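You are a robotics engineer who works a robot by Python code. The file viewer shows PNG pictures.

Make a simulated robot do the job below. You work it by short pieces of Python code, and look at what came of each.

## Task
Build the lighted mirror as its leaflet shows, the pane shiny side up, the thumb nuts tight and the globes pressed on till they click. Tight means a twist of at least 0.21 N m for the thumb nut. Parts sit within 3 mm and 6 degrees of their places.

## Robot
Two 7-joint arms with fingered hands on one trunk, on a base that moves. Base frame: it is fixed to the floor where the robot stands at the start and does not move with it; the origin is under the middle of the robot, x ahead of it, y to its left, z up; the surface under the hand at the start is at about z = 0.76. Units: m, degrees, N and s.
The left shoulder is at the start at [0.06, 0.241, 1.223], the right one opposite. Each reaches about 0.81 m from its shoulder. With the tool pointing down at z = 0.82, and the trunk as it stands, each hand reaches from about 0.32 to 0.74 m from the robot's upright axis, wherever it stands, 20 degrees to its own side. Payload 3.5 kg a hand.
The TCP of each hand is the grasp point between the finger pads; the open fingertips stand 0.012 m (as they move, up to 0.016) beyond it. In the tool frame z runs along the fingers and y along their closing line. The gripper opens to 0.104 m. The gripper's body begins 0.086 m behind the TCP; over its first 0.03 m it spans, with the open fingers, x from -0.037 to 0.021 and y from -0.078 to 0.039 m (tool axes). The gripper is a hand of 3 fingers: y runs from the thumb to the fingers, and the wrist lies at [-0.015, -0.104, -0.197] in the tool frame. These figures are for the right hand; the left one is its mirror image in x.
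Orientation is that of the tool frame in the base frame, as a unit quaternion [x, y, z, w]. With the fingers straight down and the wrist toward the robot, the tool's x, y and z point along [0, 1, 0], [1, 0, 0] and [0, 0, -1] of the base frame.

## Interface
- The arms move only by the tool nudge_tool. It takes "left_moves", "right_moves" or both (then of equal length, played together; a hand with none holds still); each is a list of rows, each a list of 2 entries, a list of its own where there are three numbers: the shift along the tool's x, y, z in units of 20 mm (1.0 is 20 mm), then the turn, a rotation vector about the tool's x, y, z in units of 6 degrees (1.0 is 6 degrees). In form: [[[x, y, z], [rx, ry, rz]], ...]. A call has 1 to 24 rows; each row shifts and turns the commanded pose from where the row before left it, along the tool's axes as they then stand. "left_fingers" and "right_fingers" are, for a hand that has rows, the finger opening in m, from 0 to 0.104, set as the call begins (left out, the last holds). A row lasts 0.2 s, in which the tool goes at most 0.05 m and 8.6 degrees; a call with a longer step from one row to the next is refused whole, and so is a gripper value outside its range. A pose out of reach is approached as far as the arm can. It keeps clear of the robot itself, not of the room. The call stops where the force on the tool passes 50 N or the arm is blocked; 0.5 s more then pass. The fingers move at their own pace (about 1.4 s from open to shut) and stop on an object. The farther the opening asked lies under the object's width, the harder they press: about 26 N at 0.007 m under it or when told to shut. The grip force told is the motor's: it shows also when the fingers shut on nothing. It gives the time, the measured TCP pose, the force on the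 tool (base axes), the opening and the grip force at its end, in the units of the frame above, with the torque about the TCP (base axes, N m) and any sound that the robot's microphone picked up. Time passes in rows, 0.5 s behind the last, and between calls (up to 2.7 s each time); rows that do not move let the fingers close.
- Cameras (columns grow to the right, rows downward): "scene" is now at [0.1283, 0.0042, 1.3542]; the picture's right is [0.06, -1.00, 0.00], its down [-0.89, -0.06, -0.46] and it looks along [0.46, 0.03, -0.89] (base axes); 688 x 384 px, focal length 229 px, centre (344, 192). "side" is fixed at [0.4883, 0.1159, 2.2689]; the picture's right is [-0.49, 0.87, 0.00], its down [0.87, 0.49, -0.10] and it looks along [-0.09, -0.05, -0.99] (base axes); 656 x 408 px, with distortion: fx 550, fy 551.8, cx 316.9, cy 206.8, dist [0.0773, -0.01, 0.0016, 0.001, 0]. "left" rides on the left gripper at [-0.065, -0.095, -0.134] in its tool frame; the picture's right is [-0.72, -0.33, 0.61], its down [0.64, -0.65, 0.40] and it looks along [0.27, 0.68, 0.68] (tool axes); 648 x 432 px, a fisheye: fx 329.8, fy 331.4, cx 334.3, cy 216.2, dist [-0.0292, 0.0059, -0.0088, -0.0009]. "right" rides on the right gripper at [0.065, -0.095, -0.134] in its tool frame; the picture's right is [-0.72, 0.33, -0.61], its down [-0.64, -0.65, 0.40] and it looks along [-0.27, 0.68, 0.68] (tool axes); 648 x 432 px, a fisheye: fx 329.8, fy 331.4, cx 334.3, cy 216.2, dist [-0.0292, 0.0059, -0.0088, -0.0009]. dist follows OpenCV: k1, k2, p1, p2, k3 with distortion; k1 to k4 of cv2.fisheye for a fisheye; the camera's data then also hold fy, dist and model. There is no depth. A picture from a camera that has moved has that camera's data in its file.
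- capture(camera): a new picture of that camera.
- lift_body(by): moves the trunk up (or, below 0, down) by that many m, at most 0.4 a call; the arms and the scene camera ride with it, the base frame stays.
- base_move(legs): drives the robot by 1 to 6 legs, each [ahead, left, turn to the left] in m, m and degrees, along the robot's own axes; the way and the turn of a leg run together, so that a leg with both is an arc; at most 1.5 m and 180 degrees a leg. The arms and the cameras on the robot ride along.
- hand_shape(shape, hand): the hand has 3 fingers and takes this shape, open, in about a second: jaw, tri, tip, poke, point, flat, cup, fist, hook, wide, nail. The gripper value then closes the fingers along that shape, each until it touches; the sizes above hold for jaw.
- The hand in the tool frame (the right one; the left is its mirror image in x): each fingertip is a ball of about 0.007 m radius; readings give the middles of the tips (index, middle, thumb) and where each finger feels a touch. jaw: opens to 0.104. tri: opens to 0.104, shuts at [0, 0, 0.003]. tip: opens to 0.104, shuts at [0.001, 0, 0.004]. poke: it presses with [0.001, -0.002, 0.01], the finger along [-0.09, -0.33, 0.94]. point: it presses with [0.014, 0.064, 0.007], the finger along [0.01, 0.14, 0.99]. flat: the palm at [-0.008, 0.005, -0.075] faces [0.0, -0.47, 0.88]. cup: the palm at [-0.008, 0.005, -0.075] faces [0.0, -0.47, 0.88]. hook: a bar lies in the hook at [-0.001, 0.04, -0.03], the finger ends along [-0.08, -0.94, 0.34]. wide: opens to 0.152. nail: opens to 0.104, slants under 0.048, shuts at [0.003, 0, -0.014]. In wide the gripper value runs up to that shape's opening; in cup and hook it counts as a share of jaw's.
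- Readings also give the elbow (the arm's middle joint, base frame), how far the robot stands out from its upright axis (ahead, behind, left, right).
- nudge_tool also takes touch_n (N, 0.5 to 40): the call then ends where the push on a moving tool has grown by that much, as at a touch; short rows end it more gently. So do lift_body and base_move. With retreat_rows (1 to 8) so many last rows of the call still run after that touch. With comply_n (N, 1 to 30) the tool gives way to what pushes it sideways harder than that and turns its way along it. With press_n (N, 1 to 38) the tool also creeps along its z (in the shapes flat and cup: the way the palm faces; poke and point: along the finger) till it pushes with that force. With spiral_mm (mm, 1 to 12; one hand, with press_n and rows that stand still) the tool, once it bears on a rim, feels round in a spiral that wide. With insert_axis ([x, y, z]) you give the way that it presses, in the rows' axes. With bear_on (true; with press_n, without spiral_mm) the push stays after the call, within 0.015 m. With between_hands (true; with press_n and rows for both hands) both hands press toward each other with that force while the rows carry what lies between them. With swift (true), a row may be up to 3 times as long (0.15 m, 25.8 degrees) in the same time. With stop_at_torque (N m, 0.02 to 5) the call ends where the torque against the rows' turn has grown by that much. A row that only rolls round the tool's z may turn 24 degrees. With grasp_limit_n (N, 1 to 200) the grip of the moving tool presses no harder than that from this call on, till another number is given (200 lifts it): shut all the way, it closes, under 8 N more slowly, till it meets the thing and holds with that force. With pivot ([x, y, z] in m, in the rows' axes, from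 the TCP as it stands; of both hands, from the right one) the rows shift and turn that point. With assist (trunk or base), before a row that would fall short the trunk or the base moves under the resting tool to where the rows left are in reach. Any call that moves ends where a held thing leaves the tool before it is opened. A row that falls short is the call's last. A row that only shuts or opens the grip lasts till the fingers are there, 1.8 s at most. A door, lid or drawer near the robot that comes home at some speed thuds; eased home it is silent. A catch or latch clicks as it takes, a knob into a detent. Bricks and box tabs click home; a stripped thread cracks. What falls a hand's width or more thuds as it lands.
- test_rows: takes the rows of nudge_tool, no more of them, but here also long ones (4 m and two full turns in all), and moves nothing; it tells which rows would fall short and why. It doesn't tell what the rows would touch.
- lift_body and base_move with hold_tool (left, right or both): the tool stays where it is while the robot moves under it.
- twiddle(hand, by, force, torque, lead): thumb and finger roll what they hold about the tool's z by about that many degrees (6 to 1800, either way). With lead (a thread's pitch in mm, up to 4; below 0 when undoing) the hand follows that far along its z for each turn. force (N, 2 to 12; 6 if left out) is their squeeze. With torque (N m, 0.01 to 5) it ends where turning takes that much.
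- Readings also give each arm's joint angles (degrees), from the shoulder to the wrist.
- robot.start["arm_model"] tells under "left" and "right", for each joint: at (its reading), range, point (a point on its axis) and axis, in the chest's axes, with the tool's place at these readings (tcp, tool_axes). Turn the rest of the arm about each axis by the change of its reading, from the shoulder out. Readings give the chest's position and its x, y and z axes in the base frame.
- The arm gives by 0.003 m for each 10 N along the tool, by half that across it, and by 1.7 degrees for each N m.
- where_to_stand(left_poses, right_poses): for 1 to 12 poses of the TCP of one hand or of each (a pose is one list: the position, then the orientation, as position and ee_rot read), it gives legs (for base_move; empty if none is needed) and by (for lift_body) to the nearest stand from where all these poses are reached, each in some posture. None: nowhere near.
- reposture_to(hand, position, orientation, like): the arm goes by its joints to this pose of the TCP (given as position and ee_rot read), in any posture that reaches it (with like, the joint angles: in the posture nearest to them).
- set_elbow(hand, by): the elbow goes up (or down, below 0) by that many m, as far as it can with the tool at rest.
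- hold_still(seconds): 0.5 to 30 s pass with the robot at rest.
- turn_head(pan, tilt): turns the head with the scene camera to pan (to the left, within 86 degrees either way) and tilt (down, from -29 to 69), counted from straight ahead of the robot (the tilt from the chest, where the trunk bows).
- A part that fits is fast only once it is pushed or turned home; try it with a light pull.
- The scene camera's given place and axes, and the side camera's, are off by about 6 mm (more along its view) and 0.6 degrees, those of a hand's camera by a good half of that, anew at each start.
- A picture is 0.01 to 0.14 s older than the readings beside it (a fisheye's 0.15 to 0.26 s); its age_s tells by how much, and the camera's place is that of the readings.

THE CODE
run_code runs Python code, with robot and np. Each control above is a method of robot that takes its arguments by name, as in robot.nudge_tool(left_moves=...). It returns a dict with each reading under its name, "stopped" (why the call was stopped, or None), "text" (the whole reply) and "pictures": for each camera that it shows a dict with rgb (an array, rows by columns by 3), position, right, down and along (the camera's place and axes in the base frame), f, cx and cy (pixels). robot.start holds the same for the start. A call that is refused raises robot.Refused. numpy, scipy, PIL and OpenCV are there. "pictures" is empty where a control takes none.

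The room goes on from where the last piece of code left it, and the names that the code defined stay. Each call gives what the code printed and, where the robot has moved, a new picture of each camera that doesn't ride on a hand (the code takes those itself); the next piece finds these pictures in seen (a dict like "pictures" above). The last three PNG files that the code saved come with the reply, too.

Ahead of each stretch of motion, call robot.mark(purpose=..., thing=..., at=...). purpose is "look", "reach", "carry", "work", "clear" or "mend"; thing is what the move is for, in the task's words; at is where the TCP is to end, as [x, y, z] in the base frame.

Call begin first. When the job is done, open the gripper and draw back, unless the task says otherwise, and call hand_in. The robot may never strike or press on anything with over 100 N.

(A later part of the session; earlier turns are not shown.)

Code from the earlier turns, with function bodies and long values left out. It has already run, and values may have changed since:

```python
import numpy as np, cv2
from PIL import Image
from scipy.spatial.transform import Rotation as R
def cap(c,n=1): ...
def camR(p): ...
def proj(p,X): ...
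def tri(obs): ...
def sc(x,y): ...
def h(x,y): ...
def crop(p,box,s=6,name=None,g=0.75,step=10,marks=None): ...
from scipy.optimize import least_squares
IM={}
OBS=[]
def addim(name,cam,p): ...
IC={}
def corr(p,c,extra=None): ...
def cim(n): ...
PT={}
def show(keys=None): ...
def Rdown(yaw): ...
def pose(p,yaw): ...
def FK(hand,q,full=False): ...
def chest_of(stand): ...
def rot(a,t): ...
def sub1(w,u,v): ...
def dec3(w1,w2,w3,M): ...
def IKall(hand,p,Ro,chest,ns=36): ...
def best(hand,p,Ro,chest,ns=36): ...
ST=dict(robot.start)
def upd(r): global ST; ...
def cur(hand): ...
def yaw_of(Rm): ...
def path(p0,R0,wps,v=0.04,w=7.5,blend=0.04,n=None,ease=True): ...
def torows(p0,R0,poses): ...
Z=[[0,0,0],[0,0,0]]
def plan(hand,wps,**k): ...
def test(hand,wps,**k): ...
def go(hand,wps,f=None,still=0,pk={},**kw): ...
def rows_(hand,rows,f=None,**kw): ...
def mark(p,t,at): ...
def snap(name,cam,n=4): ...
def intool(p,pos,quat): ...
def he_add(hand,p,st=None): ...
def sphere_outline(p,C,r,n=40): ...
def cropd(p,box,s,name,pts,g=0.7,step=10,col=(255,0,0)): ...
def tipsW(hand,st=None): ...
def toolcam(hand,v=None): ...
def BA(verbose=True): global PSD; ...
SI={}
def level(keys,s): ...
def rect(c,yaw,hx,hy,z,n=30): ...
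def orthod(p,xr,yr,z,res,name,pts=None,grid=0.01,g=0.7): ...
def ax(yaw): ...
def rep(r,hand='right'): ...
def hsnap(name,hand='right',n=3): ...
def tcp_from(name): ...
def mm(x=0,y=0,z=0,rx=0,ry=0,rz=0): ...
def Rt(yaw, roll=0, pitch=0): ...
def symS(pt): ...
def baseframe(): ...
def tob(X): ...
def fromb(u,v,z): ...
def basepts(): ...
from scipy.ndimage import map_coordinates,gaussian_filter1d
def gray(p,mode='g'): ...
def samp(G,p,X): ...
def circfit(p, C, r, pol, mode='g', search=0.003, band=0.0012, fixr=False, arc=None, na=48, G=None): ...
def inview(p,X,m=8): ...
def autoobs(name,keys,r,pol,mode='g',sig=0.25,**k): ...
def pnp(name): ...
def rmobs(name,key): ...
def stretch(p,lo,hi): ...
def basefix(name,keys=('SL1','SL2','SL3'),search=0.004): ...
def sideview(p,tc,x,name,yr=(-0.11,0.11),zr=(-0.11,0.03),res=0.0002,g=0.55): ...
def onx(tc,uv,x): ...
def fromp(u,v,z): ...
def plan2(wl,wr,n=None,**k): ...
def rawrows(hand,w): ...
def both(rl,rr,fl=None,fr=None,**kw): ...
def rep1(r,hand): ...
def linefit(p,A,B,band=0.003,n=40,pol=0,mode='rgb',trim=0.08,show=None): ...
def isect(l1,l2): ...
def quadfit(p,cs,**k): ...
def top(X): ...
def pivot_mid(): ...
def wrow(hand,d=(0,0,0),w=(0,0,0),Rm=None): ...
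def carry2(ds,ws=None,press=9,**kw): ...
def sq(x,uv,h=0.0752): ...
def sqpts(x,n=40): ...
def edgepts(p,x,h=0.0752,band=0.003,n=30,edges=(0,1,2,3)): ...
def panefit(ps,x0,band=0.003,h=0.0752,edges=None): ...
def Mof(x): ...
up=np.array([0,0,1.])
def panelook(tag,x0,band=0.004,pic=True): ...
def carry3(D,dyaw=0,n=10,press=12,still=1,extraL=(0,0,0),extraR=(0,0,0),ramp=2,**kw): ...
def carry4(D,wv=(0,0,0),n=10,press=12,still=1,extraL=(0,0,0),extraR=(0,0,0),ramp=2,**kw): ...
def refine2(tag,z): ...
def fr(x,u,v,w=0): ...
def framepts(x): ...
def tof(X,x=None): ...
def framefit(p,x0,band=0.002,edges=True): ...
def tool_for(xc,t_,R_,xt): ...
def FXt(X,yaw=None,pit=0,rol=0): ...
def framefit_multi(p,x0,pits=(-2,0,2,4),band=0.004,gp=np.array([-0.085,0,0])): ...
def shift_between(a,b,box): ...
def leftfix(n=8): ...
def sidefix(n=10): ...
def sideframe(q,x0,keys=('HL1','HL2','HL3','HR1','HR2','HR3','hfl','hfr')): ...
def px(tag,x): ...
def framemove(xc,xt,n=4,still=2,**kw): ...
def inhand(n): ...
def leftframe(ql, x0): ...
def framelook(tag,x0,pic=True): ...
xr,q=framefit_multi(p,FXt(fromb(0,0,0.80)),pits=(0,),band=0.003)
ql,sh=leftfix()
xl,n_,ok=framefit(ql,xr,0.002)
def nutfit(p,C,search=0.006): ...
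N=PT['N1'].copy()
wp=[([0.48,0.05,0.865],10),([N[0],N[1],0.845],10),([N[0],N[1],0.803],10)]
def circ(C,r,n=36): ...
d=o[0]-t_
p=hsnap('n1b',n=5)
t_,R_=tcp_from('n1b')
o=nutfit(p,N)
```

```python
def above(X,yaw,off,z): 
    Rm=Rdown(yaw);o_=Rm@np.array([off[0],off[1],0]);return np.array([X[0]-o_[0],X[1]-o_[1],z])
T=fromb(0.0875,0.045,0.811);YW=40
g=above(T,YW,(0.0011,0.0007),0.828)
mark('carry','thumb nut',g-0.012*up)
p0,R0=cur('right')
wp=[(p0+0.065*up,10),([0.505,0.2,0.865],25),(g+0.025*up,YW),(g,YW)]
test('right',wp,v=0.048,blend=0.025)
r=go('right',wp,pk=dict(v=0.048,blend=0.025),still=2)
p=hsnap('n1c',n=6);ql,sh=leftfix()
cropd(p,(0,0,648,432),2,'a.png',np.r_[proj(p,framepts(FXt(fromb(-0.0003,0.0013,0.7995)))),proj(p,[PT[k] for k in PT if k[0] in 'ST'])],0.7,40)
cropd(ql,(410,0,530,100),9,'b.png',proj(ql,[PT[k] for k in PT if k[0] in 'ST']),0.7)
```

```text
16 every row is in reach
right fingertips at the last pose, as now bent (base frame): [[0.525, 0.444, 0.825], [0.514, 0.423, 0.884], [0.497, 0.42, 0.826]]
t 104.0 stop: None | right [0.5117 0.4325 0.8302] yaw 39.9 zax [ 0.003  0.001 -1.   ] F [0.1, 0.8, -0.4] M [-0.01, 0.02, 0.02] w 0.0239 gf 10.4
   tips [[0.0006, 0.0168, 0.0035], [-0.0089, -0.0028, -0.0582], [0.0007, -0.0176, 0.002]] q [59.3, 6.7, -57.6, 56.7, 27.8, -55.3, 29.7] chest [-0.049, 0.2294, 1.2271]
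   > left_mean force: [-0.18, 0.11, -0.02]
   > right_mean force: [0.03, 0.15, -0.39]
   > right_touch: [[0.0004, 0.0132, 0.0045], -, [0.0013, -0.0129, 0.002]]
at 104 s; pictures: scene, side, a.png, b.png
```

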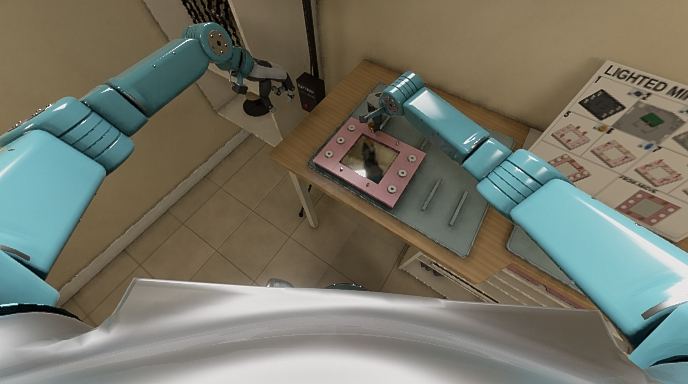

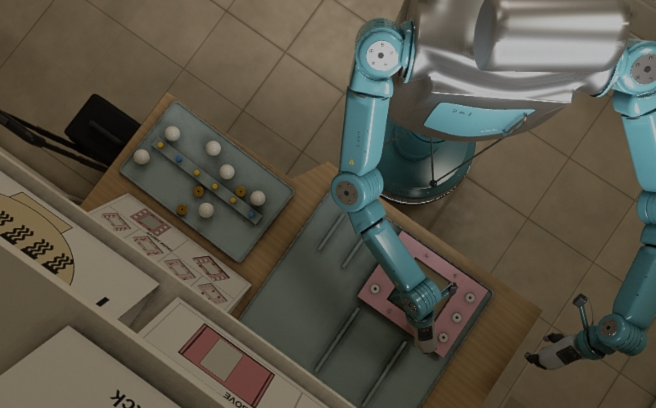

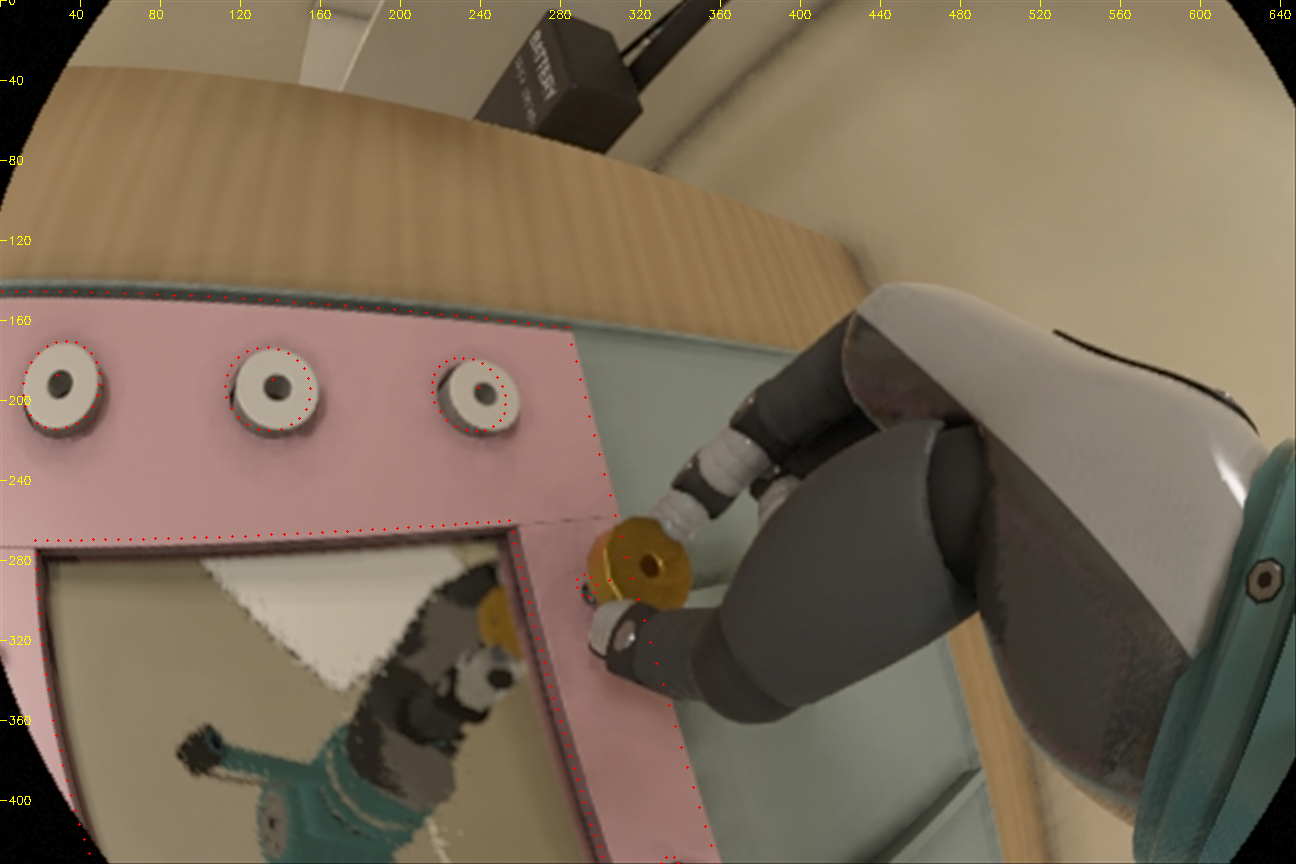

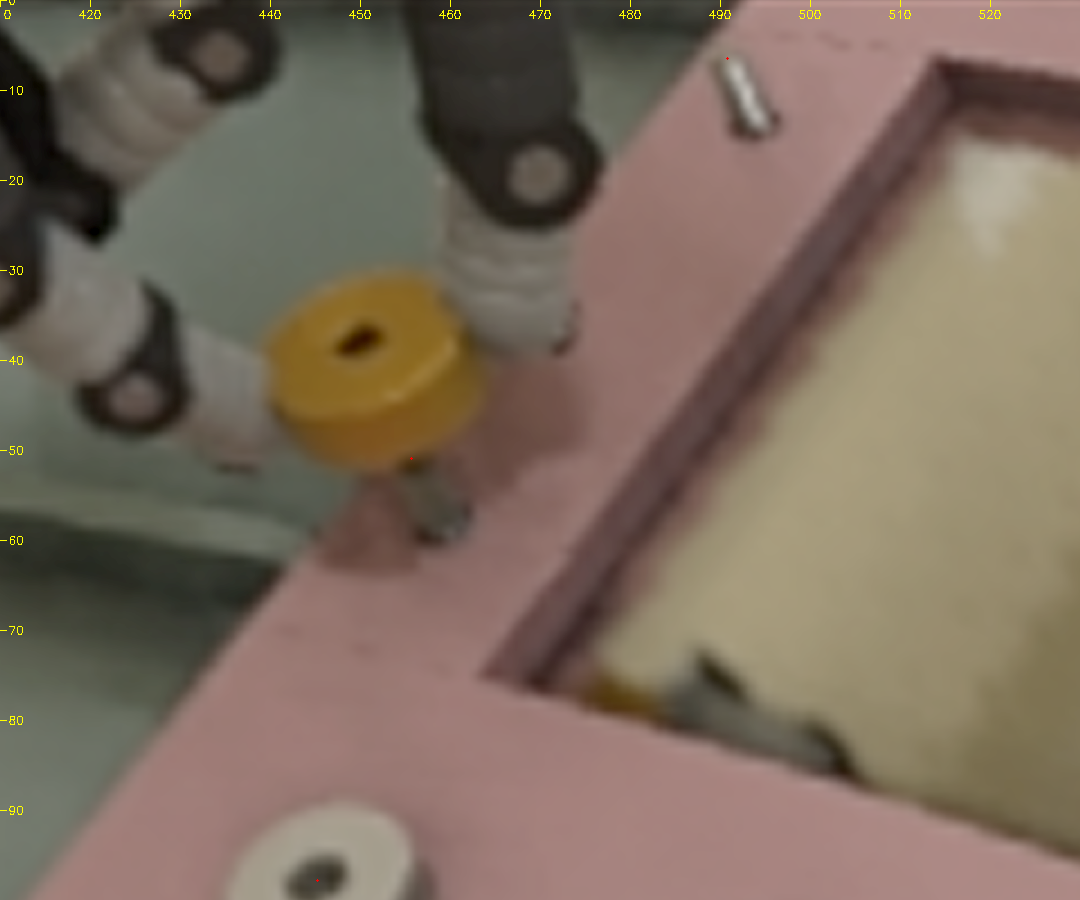

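```python
def frame_edges(p,x,bd=0.002):
    G_=gray(p,'r');M=Mof(x);s=np.linspace(-bd,bd,41);items=[]
    for hu,hv,sg_ in((0.105,0.135,-1),(0.067,0.067,1)):
        for a in np.linspace(-.95,.95,30):
            items+=[(np.array([a*hu,hv,0]),np.array([0,sg_,0])),(np.array([a*hu,-hv,0]),np.array([0,-sg_,0])),(np.array([hu,a*hv,0]),np.array([sg_,0,0])),(np.array([-hu,a*hv,0]),np.array([-sg_,0,0]))]
    Q=np.array([i[0] for i in items]);N_=np.array([i[1] for i in items],float);W=x[:3]+Q@M.T;NW=N_@M.T
    occl=np.einsum('ij,ij->i',p['position']-W,NW)>0.002
    X=W[:,None]+s[None,:,None]*NW[:,None];pr_=samp(G_,p,X);g=gaussian_filter1d(pr_,2,axis=1,order=1,mode='nearest');k=np.argmax(g,1)
    ok=occl&(k>1)&(k<39)&(pr_[:,-1]>18)&(pr_[:,-1]-pr_[:,0]>9)&np.array([inview(p,w_,4) for w_ in W])&(np.linalg.norm(W-p['position'],axis=1)<0.33)
    return proj(p,X[np.arange(len(k)),k][ok]),Q[ok],N_[ok]
def rays(p,uv):
    x=(uv[:,0]-p['cx'])/p['f'];y=(uv[:,1]-p['cy'])/p['fy'];td=np.hypot(x,y)+1e-12;th=td.copy();k=p['dist']
    for i in range(15): th=td/(1+k[0]*th**2+k[1]*th**4+k[2]*th**6+k[3]*th**8)
    return np.stack([x/td*np.sin(th),y/td*np.sin(th),np.cos(th)],1)
def edge_res(q,dc,Q,N_,x):
    M=Mof(x);c=(q['position']-x[:3])@M;d=dc@camR(q)@M;w=c-d*(c[2]/d[:,2])[:,None]
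    e=np.einsum('ij,ij->i',w-Q,N_)/(0.0005*np.maximum(1,np.linalg.norm(w-c,axis=1)/0.17)**1.5)
    return np.sign(e)*np.sqrt(np.log1p(e*e))
def pnpf(names,solveF=False,extra=None):
    global FS
    for it in range(2):
        E={};O_={}
        for n in names:
            p=cim(n);uv,Q,N_=frame_edges(p,FS,0.003 if it==0 else 0.0012);E[n]=(rays(p,uv),Q,N_)
            ob=[o for o in OBS if o[0]==n and o[1] in PT];O_[n]=(np.array([PT[o[1]] for o in ob]).reshape(-1,3),np.array([o[2] for o in ob]).reshape(-1,2),np.array([o[3] for o in ob]))
        def f(y,det=False):
            x=np.r_[y[-4:],0,0] if solveF else FS;r=[]
            for j,n in enumerate(names):
                c,raw=IM[n];e=y[6*j:6*j+6];q=corr(raw,c,e)
                a=((proj(q,O_[n][0])-O_[n][1])/O_[n][2][:,None]).ravel() if len(O_[n][0]) else np.zeros(0);b=edge_res(q,*E[n],x)
                r+=[a,b,e/np.array(SI[c])]
                if det: print(n,'corr',np.round(e[:3]*1e3,1),np.round(np.degrees(e[3:]),2),'pts',np.round(a*np.repeat(O_[n][2],2),1),'edges',len(b),'%.2f'%np.median(np.abs(b)))
            return np.concatenate(r)
        y0=np.concatenate([IC.get(n,np.zeros(6)) for n in names]+([FS[:4]] if solveF else []))
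        so=least_squares(f,y0,x_scale=np.r_[[.001]*(len(y0)-1),.5 if solveF else .001])
        for j,n in enumerate(names): IC[n]=so.x[6*j:6*j+6]
        if solveF: FS=np.r_[so.x[-4:],0,0]
    f(so.x,True)
FS=FXt(fromb(-0.0003,0.0013,0.7995))
autoobs('n1c',['SL1','SL2','SL3'],0.0037,1,search=0.004)
addim('left33','left',cap('left',8));autoobs('left33',['SL1','SL2','SL3'],0.0036,1,search=0.003)
pnpf(['right33','n1c','left33'],True);px('FS',FS)
p=cim('n1c');t_,R_=tcp_from('n1c');print(tob(t_))
def held_top(p,ql,t_,R_,ztool,off=(0.001,0.0005),r=0.003,pol=1,mode='g',useleft=True,search=0.003):
    C=t_+R_@np.array([off[0],off[1],ztool]);o=circfit(p,C,r,pol,mode=mode,search=search,band=0.001);print('right fit',np.round(R_.T@(o[0]-t_)*1e3,1),'r %.2f'%(o[1]*1e3),round(o[3],2))
    X=o[0]
    if useleft:
        o2=circfit(ql,o[0],r,pol,mode=mode,search=search,band=0.0012)
        X,e=tri([(p,proj(p,o[0])),(ql,proj(ql,o2[0]))]);print('tri',np.round(R_.T@(X-t_)*1e3,1),e,'r %.2f'%(o2[1]*1e3))
    return X
X=held_top(p,cim('left33'),t_,R_,0.002);print(tob(X),'err',np.round((X-T)*1e3,1))
```

```text
SL1 d [ 0.91 -2.34] r 3.80 res 0.06 ok 1.00
SL2 d [ 1.15 -2.3 ] r 3.73 res 0.06 ok 1.00
SL3 d [ 1.28 -2.27] r 3.65 res 0.00 ok 1.00
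SL1 d [ 0.3  -0.18] r 3.65 res 0.06 ok 1.00
SL2 d [ 0.32 -0.16] r 3.55 res 0.06 ok 1.00
SL3 d [ 0.34 -0.27] r 3.47 res 0.05 ok 1.00
right33 corr [-0.8  0.3  0.5] [ 0.03 -0.11  0.03] pts [-0.1  0.2  0.   0.1  0.1  0.1] edges 61 0.16
n1c corr [-1.5 -1.5  0.6] [ 0.09 -0.2   0.18] pts [ 0.   0.  -0.1 -0.1  0.2 -0.1] edges 41 0.14
left33 corr [-0.   0.3 -0.2] [-0.02  0.04 -0.06] pts [-0.   0.1  0.   0.  -0.   0.1] edges 28 0.24
FS [-0.0015  0.0013  0.7999] [-0.02  0.    0.  ]
[0.0861 0.0447 0.8307]
right fit [1.3 1.3 2. ] r 2.98 1.0
tri [ 2.8 -0.8 -1.2] [array([ 0.3, -0.1]), array([0.1, 0.1])] r 2.74
[0.0836 0.0461 0.8319] err [-3.8  1.5 20.9]
at 104 s; pictures: none, as the robot has not moved
```

```python
from scipy.spatial import ConvexHull
def cyl_pts(y,r,hh,n=60):
    a=R.from_rotvec([y[3],y[4],0],degrees=True).as_matrix();t=np.linspace(0,2*np.pi,n,endpoint=False);c=r*np.stack([np.cos(t),np.sin(t),0*t],1)
    return np.r_[y[:3]+c@a.T,y[:3]+(c-[0,0,hh])@a.T]
def hull_samples(p,Xs,step=2.0):
    uv=proj(p,Xs);H=uv[ConvexHull(uv).vertices];H=np.r_[H,H[:1]];d=np.r_[0,np.cumsum(np.linalg.norm(np.diff(H,axis=0),axis=1))]
    s=np.arange(0,d[-1],step);Pn=np.stack([np.interp(s,d,H[:,0]),np.interp(s,d,H[:,1])],1)
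    tg=np.roll(Pn,-1,0)-np.roll(Pn,1,0);nn=np.stack([tg[:,1],-tg[:,0]],1);nn/=np.linalg.norm(nn,axis=1)[:,None]
    if np.mean(np.einsum('ij,ij->i',nn,Pn-Pn.mean(0)))<0: nn=-nn
    return Pn,nn
def chroma(p,mode):
    a=p['rgb'].astype(float);s=a.sum(2)+15
    if mode=='y': return (a[...,1]-a[...,2])/s*300
    if mode=='b': return (a[...,2]-a[...,0])/s*300
    if mode=='w': return np.sqrt(a[...,1])*16
def silfit(ps,y0,shape,mode,sig,bands=(4,2,1.5),thr=20,masks=None,tag=None):
    y=np.array(y0,float);y0=y.copy()
    for band in bands:
        M=[]
        for j,p in enumerate(ps):
            G_=chroma(p,mode);Pn,nn=hull_samples(p,shape(y),1.5);s=np.linspace(-band-2,band+2,41)
            U=Pn[:,None]+s[None,:,None]*nn[:,None];pr_=map_coordinates(G_,[U[...,1],U[...,0]],order=1,mode='nearest')
            g=-gaussian_filter1d(pr_,1.5,axis=1,order=1,mode='nearest');k=np.argmax(g,1)
            ok=(np.abs(s[k])<band)&(pr_[:,:5].mean(1)-pr_[:,-5:].mean(1)>thr)&(Pn[:,0]>2)&(Pn[:,0]<645)&(Pn[:,1]>2)&(Pn[:,1]<429)
            if masks is not None and masks[j] is not None: ok&=masks[j](Pn)
            M.append((U[np.arange(len(k)),k][ok],nn[ok]))
        def f(y):
            r=[]
            for p,(E,nn) in zip(ps,M):
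                uv=proj(p,shape(y));e=(np.einsum('ij,ij->i',E,nn)-(nn@uv.T).max(1))/0.5
                r.append(np.sign(e)*np.sqrt(np.log1p(e*e))*0.7)
            return np.concatenate(r+[(y-y0)/np.array(sig)])
        so=least_squares(f,y,x_scale=np.array(sig));y=so.x
    sd=np.sqrt(np.diag(np.linalg.inv(so.jac.T@so.jac)))
    return y,sd,[m[0] for m in M]
ql=cim('left33');p=cim('n1c')
nutshape=lambda y:cyl_pts(y,y[5],y[6])
y,sd_,Es=silfit([p,ql],np.r_[t_+R_@[0.0013,0.001,0.001],0,0,0.0138,0.0095],nutshape,'y',[.004,.004,.004,4,4,.001,.002])
print(np.round(y,4),np.round(sd_,4),'tool',np.round(R_.T@(y[:3]-t_)*1e3,1),'err',np.round((y[:3]-T)*1e3,1))
A=cropd(p,(280,245,360,325),8,None,np.r_[proj(p,nutshape(y)),proj(p,[y[:3]])],0.6);B=cropd(ql,(432,22,472,62),16,None,np.r_[proj(ql,nutshape(y)),proj(ql,[y[:3]])],0.6)
Image.fromarray(np.concatenate([A,B],1)).save('a.png')
```

```text
[ 0.5108  0.4348  0.8318 -1.1722  0.9962  0.013   0.0092] [0.0003 0.0002 0.0004 1.297  1.8512 0.0001 0.0006] tool [ 2.6 -0.4 -1.1] err [-3.4  1.5 20.8]
at 104 s; pictures: a.png
```

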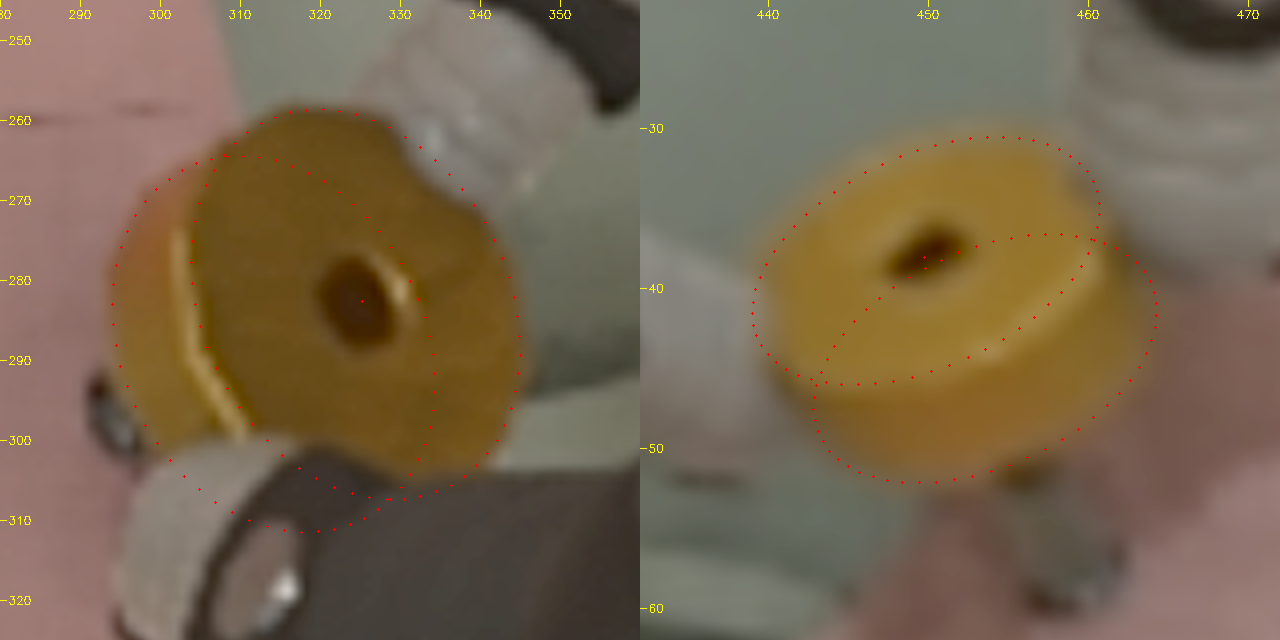

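```python
def shiftmove(d,n=3,still=2,**kw):
    w=np.array([min(1,(i+1)/2,(n-i)/2) for i in range(n)]);w/=w.sum()
    return rows_('right',[wrow('right',np.array(d)*x) for x in w]+[Z]*still,**kw)
def leftpic(n=6):
    raw=cap('left',n);q=dict(cim('left33'));q['rgb']=raw['rgb']
    sh=np.mean([shift_between(IM['left33'][1]['rgb'],raw['rgb'],box) for box in [(300,70,380,130),(540,215,610,260)]],0)
    q['cx']=q['cx']+sh[0];q['cy']=q['cy']+sh[1]
    if np.abs(sh).max()>0.5: print('left shift',sh)
    return q
def regright(name,socks):
    hsnap(name,n=5);autoobs(name,socks,0.0037,1,search=0.004);pnpf([name]);return cim(name)
def boxat(p,X,half):
    u=proj(p,X).round().astype(int);return (u[0]-half,u[1]-half,u[0]+half,u[1]+half)
def nutlook(name,T,socks,off=(0.0026,-0.0004,-0.001),useleft=True):
    p=regright(name,socks);ql=leftpic();t_,R_=tcp_from(name)
    y,sd_,Es=silfit([p,ql] if useleft else [p],np.r_[t_+R_@off,0,0,0.013,0.0095],nutshape,'y',[.003,.003,.003 if useleft else .0005,3,3,.0002,.0004])
    print('nut',np.round(y,4),'sd',np.round(sd_[:3]*1e3,1),'tool',np.round(R_.T@(y[:3]-t_)*1e3,1),'err',np.round((y[:3]-T)*1e3,1))
    A=cropd(p,boxat(p,y[:3],48),7,None,np.r_[proj(p,nutshape(y)),proj(p,[y[:3],T])],0.6);B=cropd(ql,boxat(ql,y[:3],28),12,None,np.r_[proj(ql,nutshape(y)),proj(ql,[y[:3],T])],0.6)
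    Image.fromarray(np.concatenate([A,B],1)).save('a.png');return y
r=shiftmove([0.0033,-0.0015,-0.0085])
y=nutlook('n1d',T,['SL1','SL2','SL3'])
```

```text
t 105.0 stop: None | right [0.5153 0.4326 0.825 ] yaw 39.9 zax [ 0.003  0.001 -1.   ] F [-1.2, -0.9, 2.6] M [0.0, 0.0, -0.01] w 0.0236 gf 10.0
   tips [[0.0006, 0.0168, 0.0035], [-0.0089, -0.0028, -0.0582], [0.0007, -0.0176, 0.002]] q [59.2, 6.0, -57.6, 54.3, 27.9, -53.6, 29.0] chest [-0.0492, 0.2293, 1.2271]
   > left_mean force: [-0.04, 0.06, -0.22]
   > right_mean force: [-0.74, -0.24, 2.27]
   > right_touch: [[0.0012, 0.0127, 0.0044], -, [-0.0004, -0.0132, 0.0018]]
SL1 d [0.81 0.49] r 3.78 res 0.06 ok 1.00
SL2 d [1.12 0.39] r 3.73 res 0.06 ok 1.00
SL3 d [1.24 0.33] r 3.72 res 0.06 ok 1.00
n1d corr [-0.8  0.7  0.1] [ 0.06 -0.12  0.07] pts [-0.   0.1 -0.1 -0.   0.3 -0.1] edges 41 0.11
nut [ 0.5129  0.4345  0.8244 -2.5036 -0.6687  0.013   0.0097] sd [0.3 0.1 0.3] tool [ 2.5 -0.2 -1. ] err [-1.3  1.2 13.4]
at 105 s; pictures: scene, side, a.png
```

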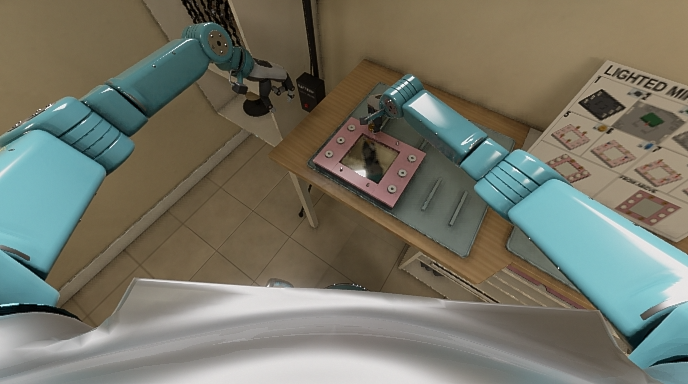

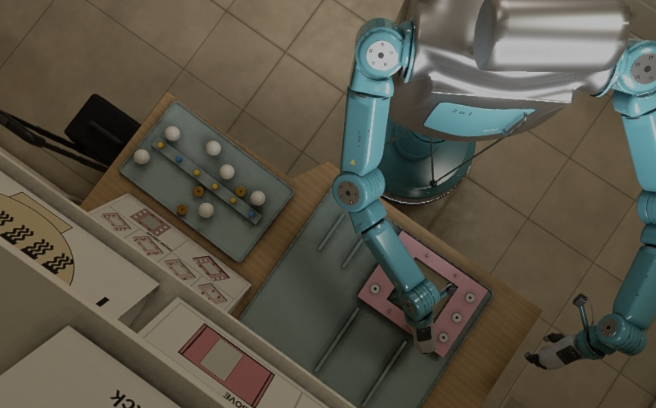

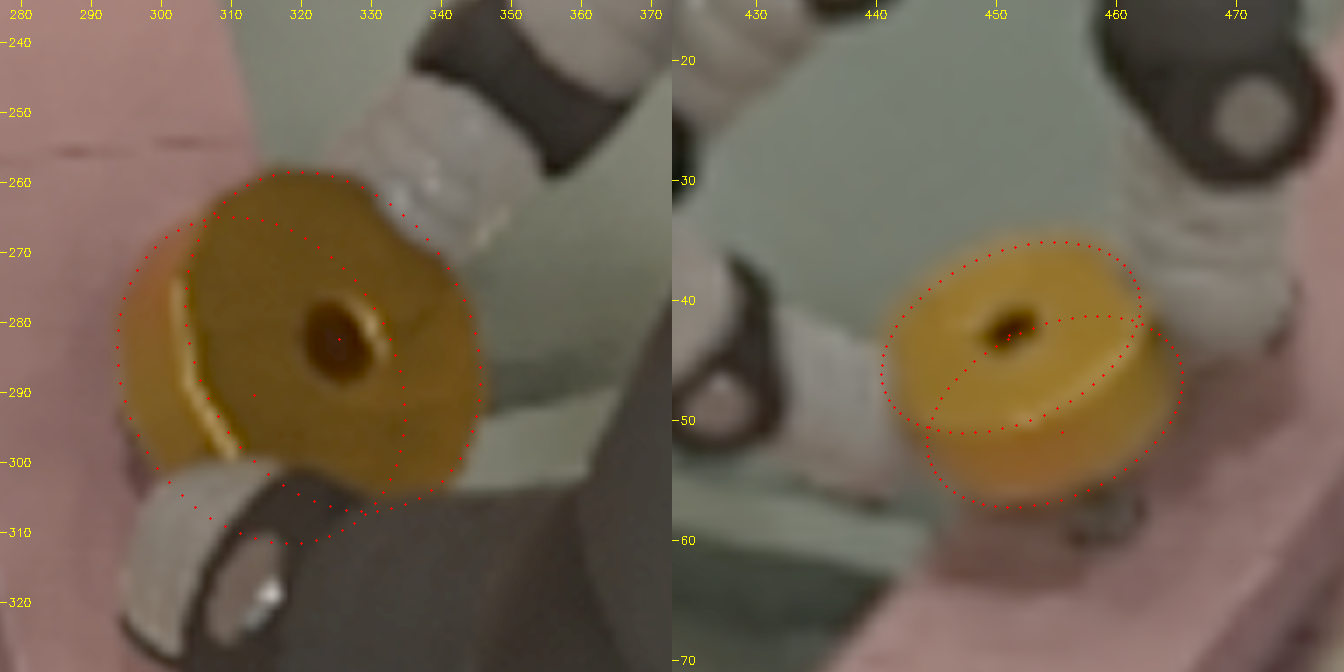

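```python
import inspect
print(cur('right'))
print({k:(v if not isinstance(v,(dict,)) else '...') for k,v in ST.items() if k not in ('pictures','text')})
print(ST.get('text'))
```

```text
(array([0.5153, 0.4326, 0.825 ]), array([[-0.6420566 ,  0.76665263,  0.00265862],
       [ 0.76665663,  0.6420566 ,  0.00096623],
       [-0.00096623,  0.00265862, -0.999996  ]]))
{'stopped': None, 'time_s': 105.0, 'left_position': [0.4019, 0.6774, 0.8996], 'left_ee_rot': [0.82, 0.572, -0.001, -0.001], 'left_force': [-0.3, 0.3, 0.1], 'left_mean force': [-0.04, 0.06, -0.22], 'left_moment': [0.03, 0.02, 0.01], 'left_grip_width': 0.0395, 'left_gripper_force': 0.0, 'left_shape': 'tip', 'left_fingertips': [[-0.0012, 0.0282, 0.0049], [0.0083, -0.0037, -0.0472], [-0.0014, -0.0291, 0.0022]], 'left_joint angles': [70.7, 33.3, -64.9, 59.6, 83.1, -54.1, -28.1], 'left_elbow': [0.0358, 0.6864, 1.1192], 'right_position': [0.5153, 0.4326, 0.825], 'right_ee_rot': [0.423, 0.906, 0.001, 0.001], 'right_force': [-1.2, -0.9, 2.6], 'right_mean force': [-0.74, -0.24, 2.27], 'right_moment': [0.0, 0.0, -0.01], 'right_grip_width': 0.0236, 'right_gripper_force': 10.0, 'right_shape': 'tip', 'right_fingertips': [[0.0006, 0.0168, 0.0035], [-0.0089, -0.0028, -0.0582], [0.0007, -0.0176, 0.002]], 'right_touch': [[0.0012, 0.0127, 0.0044], None, [-0.0004, -0.0132, 0.0018]], 'right_joint angles': [59.2, 6.0, -57.6, 54.3, 27.9, -53.6, 29.0], 'right_elbow': [0.2997, 0.1178, 1.0502], "right joints allow a turn about the tool's z of": [50.0, -40.0], 'trunk travel left (down, up)': [-0.32, 0.434], 'robot x, y, heading': [-0.0863, 0.2121, 24.8], 'stands out': [0.683, 0.24, 0.456, 0.326], 'chest position': [-0.0492, 0.2293, 1.2271], 'chest axes': [[0.9044, 0.4118, -0.1114], [-0.4144, 0.9101, 0.0], [0.1014, 0.0462, 0.9938]], 'head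 pan, tilt': [3.7, 62.8]}
time_s: 105.0
left_position: [0.4019, 0.6774, 0.8996]
left_ee_rot: [0.82, 0.572, -0.001, -0.001]
left_force: [-0.3, 0.3, 0.1]
left_mean force: [-0.04, 0.06, -0.22]
left_moment: [0.03, 0.02, 0.01]
left_grip_width: 0.0395
left_gripper_force: 0.0
left_shape: tip
left_fingertips: [[-0.0012, 0.0282, 0.0049], [0.0083, -0.0037, -0.0472], [-0.0014, -0.0291, 0.0022]]
left_joint angles: [70.7, 33.3, -64.9, 59.6, 83.1, -54.1, -28.1]
left_elbow: [0.0358, 0.6864, 1.1192]
right_position: [0.5153, 0.4326, 0.825]
right_ee_rot: [0.423, 0.906, 0.001, 0.001]
right_force: [-1.2, -0.9, 2.6]
right_mean force: [-0.74, -0.24, 2.27]
right_moment: [0.0, 0.0, -0.01]
right_grip_width: 0.0236
right_gripper_force: 10.0
right_shape: tip
right_fingertips: [[0.0006, 0.0168, 0.0035], [-0.0089, -0.0028, -0.0582], [0.0007, -0.0176, 0.002]]
right_touch: [[0.0012, 0.0127, 0.0044], -, [-0.0004, -0.0132, 0.0018]]
right_joint angles: [59.2, 6.0, -57.6, 54.3, 27.9, -53.6, 29.0]
right_elbow: [0.2997, 0.1178, 1.0502]
right joints allow a turn about the tool's z of: [50.0, -40.0]
trunk travel left (down, up): [-0.32, 0.434]
robot x, y, heading: [-0.0863, 0.2121, 24.8]
stands out: [0.683, 0.24, 0.456, 0.326]
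chest position: [-0.0492, 0.2293, 1.2271]
chest axes: [[0.9044, 0.4118, -0.1114], [-0.4144, 0.9101, 0.0], [0.1014, 0.0462, 0.9938]]
head pan, tilt: [3.7, 62.8]
at 105 s; pictures: none, as the robot has not moved
```

View /tmp/a.png

```text
The path /tmp/a.png does not exist. Please provide a valid path.
```

```python
import os;print(os.getcwd())
p=cim('n1d');ql=leftpic()
print(T)
A=cropd(p,boxat(p,T+[0,0,0.008],80),5,'a.png');B=cropd(ql,boxat(ql,T+[0,0,0.008],50),8,'b.png')
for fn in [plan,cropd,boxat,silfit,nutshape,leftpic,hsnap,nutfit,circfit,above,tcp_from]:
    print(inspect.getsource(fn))
```

```text
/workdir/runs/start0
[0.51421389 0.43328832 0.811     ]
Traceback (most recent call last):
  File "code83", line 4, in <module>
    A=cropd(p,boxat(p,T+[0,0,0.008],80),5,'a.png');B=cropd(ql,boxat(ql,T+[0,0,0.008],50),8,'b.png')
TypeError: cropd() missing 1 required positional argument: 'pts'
at 105 s; pictures: none, as the robot has not moved
```

```python
A=cropd(p,boxat(p,T+[0,0,0.008],80),5,'a.png',proj(p,[T]));B=cropd(ql,boxat(ql,T+[0,0,0.008],50),8,'b.png',proj(ql,[T]))
```

```text
at 105 s; pictures: a.png, b.png
```

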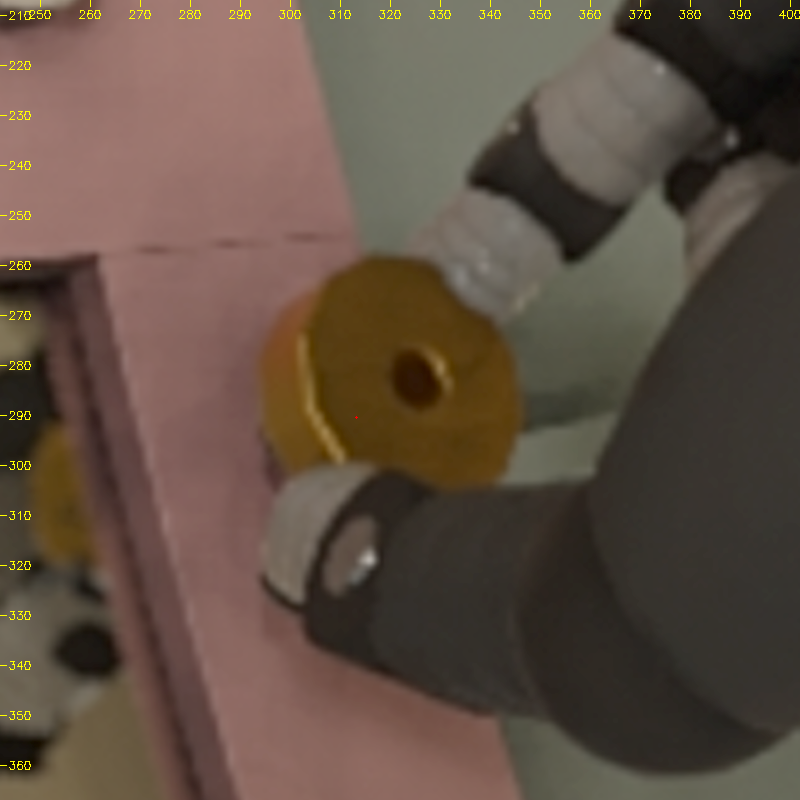

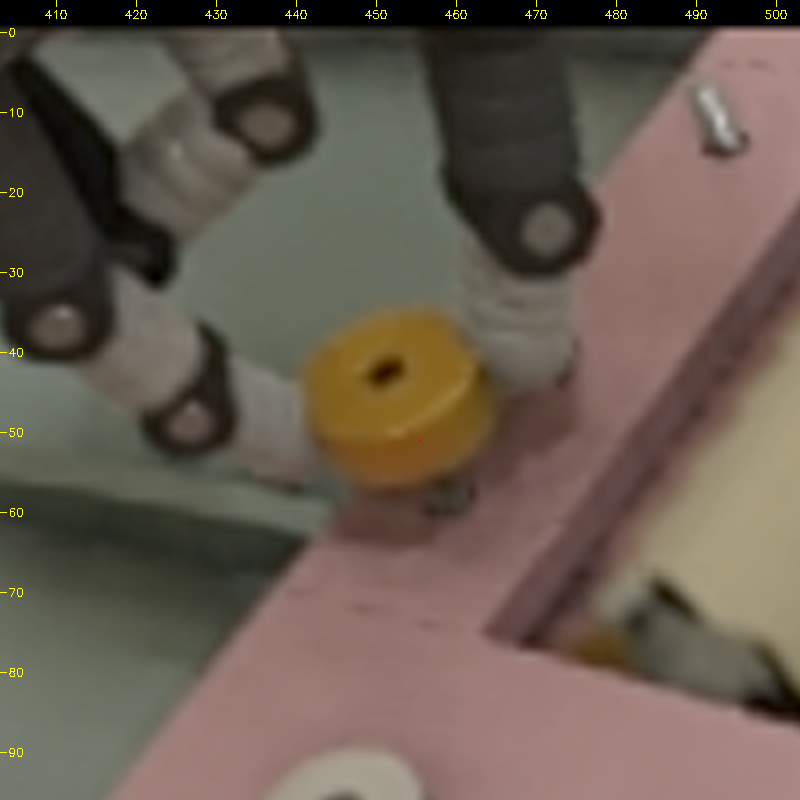

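```python
mark('carry','thumb nut 1',[0.5164,0.4315,0.823])
r=shiftmove([0.0012,-0.0011,0],n=3,still=3,press_n=3)
y=nutlook('n1e',T,['SL3','SL2'])
```

```text
t 106.6 stop: None | right [0.517  0.4299 0.8194] yaw 39.9 zax [ 0.003  0.001 -1.   ] F [0.7, 1.1, -1.5] M [-0.01, 0.0, -0.01] w 0.0236 gf 10.4
   tips [[0.0006, 0.0168, 0.0035], [-0.0089, -0.0028, -0.0582], [0.0007, -0.0176, 0.002]] q [59.0, 5.9, -57.5, 53.4, 27.9, -52.7, 28.6] chest [-0.049, 0.2294, 1.2271]
   > left_mean force: [0.19, -0.23, 0.25]
   > right_mean force: [0.08, 0.08, -0.45]
   > right_touch: [[0.001, 0.013, 0.0036], -, [-0.0002, -0.0135, 0.0018]]
SL3 d [-0.36 -2.24] r 3.64 res 0.06 ok 1.00
SL2 d [-0.11 -2.29] r 3.72 res 0.05 ok 1.00
n1e corr [-0.4 -1.5  0.6] [ 0.09 -0.09  0.15] pts [ 0.3 -0.1 -0.  -0.1] edges 41 0.10
nut [ 0.5143  0.4331  0.82   -1.645   1.2937  0.013   0.0096] sd [0.3 0.1 0.3] tool [ 2.5 -0.2 -1. ] err [ 0.1 -0.2  9. ]
at 107 s; pictures: scene, side, a.png
```

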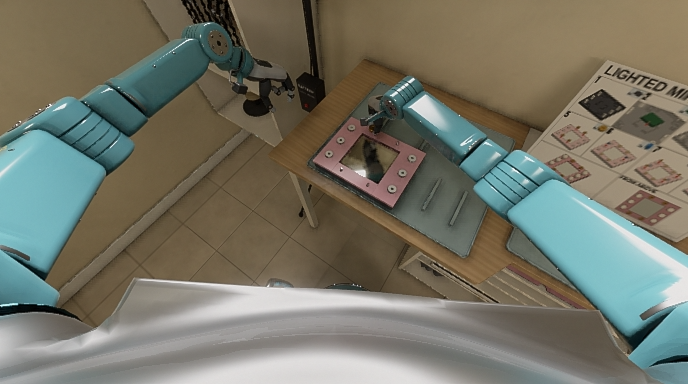

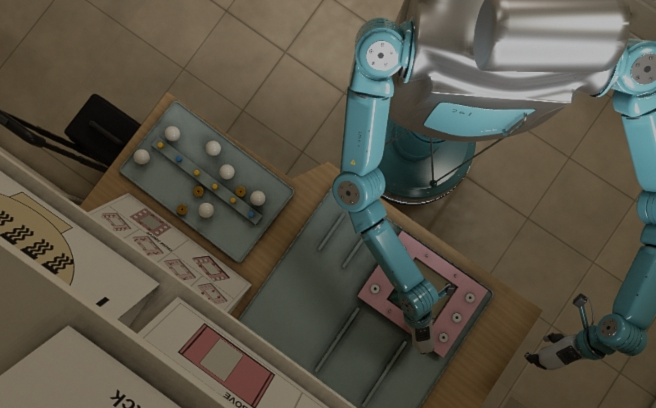

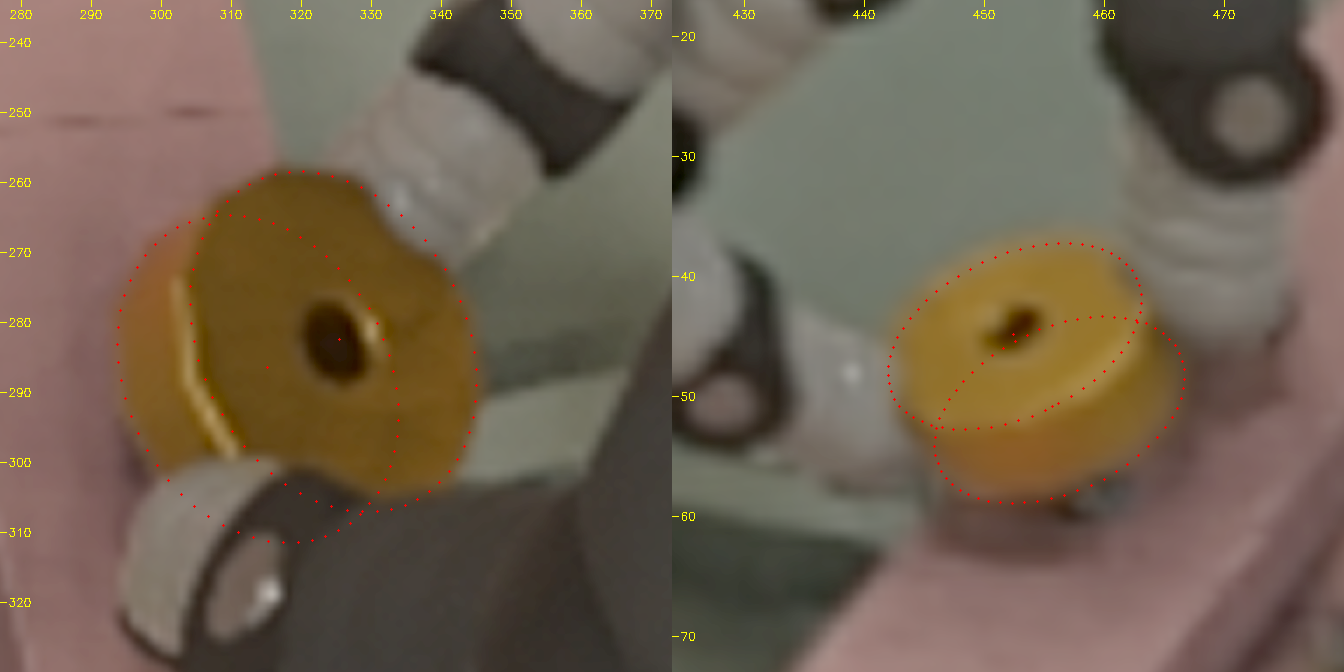

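```python
r=rows_('right',[Z]*6,press_n=3)
y=nutlook('n1f',T,['SL3','SL2'])
```

```text
t 108.0 stop: None | right [0.5162 0.4319 0.8153] yaw 39.9 zax [ 0.004  0.003 -1.   ] F [-0.1, 0.4, 2.2] M [-0.01, 0.0, 0.02] w 0.0232 gf 10.1
   tips [[0.0006, 0.0168, 0.0035], [-0.0089, -0.0028, -0.0582], [0.0001, -0.0175, 0.0022]] q [58.9, 5.5, -57.5, 52.5, 27.9, -52.0, 28.4] chest [-0.0493, 0.2294, 1.2271]
   > left_mean force: [0.08, -0.15, 0.02]
   > right_mean force: [-0.65, 0.25, 1.34]
   > right_touch: [[0.0009, 0.0131, 0.0044], -, [-0.0004, -0.013, 0.0015]]
SL3 d [ 0.21 -2.19] r 3.60 res 0.06 ok 1.00
SL2 d [ 0.57 -2.23] r 3.73 res 0.05 ok 1.00
n1f corr [-0.6 -1.4 -0.1] [ 0.12 -0.1   0.12] pts [ 0.3 -0.1 -0.1 -0.1] edges 41 0.14
nut [ 0.5148  0.4337  0.8163 -2.0096  1.2897  0.013   0.0096] sd [0.3 0.1 0.3] tool [ 2.2 -0.1 -1.3] err [0.5 0.4 5.3]
at 108 s; pictures: scene, side, a.png
```

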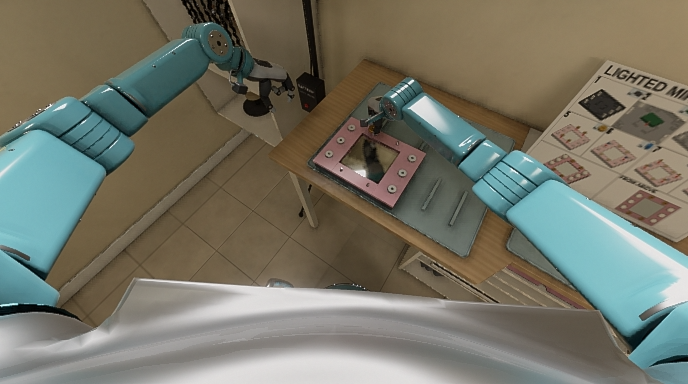

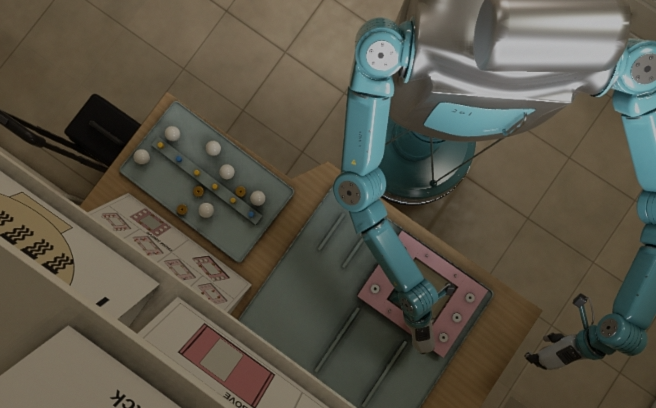

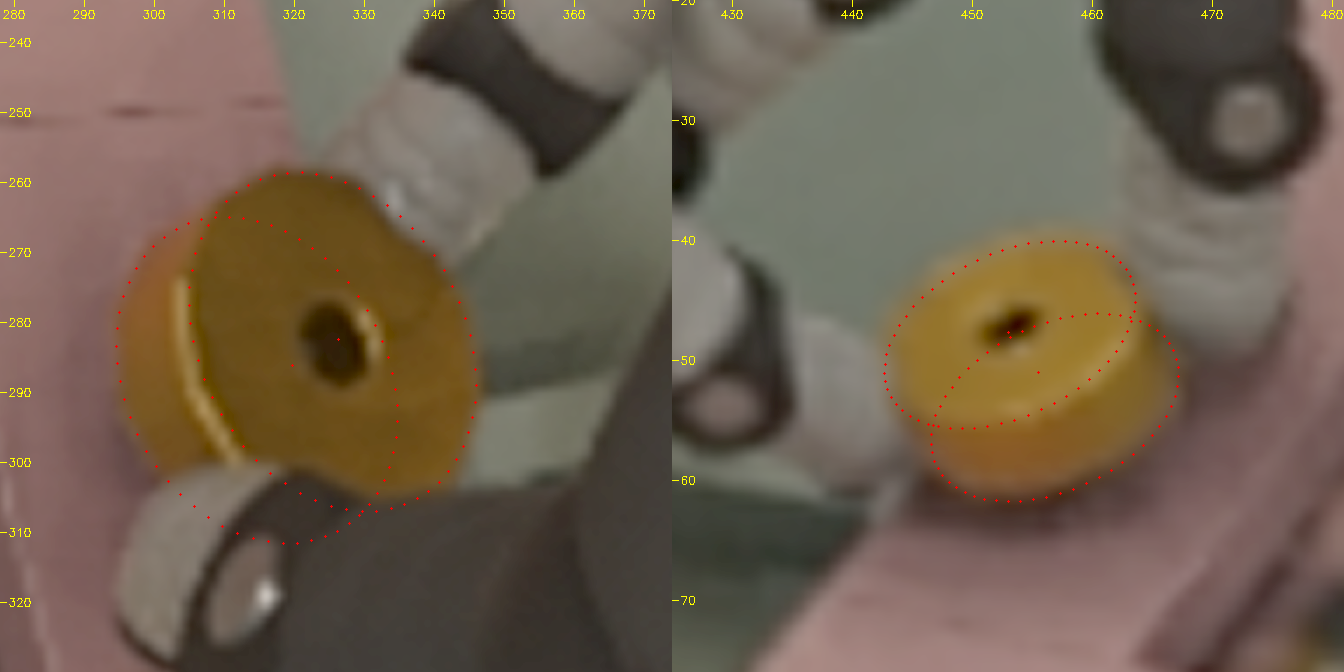

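```python
mark('work','thumb nut 1',[0.5162,0.4319,0.811])
r=upd(robot.twiddle(hand='right',by=720,lead=1.0,torque=0.28,force=6));rep(r)
y=nutlook('n1g',T,['SL3','SL2'])
```

```text
t 144.0 stop: None | right [0.5156 0.4304 0.8125] yaw 39.9 zax [ 0.003  0.001 -1.   ] F [0.4, 0.6, 0.4] M [0.04, -0.01, -0.03] w 0.029 gf 0.0
   tips [[0.0078, 0.0209, 0.0048], [-0.0097, -0.0027, -0.0516], [-0.0072, -0.0212, 0.0031]] q [58.7, 5.4, -57.6, 51.9, 27.8, -51.5, 28.3] chest [-0.049, 0.2294, 1.2271]
   > fingers rolled: 721.0
   > strokes: 18
SL3 d [0.58 0.17] r 3.64 res 0.06 ok 1.00
SL2 d [0.81 0.12] r 3.73 res 0.03 ok 1.00
n1g corr [-0.3  0.3 -0.4] [-0.01 -0.08  0.07] pts [ 0.3 -0.1 -0.1  0. ] edges 39 0.10
nut [ 0.5148  0.4336  0.8137 -1.0152  2.0299  0.0132  0.0096] sd [0.3 0.1 0.3] tool [ 2.8  0.3 -1.9] err [0.6 0.3 2.7]
at 144 s; pictures: scene, side, a.png
```

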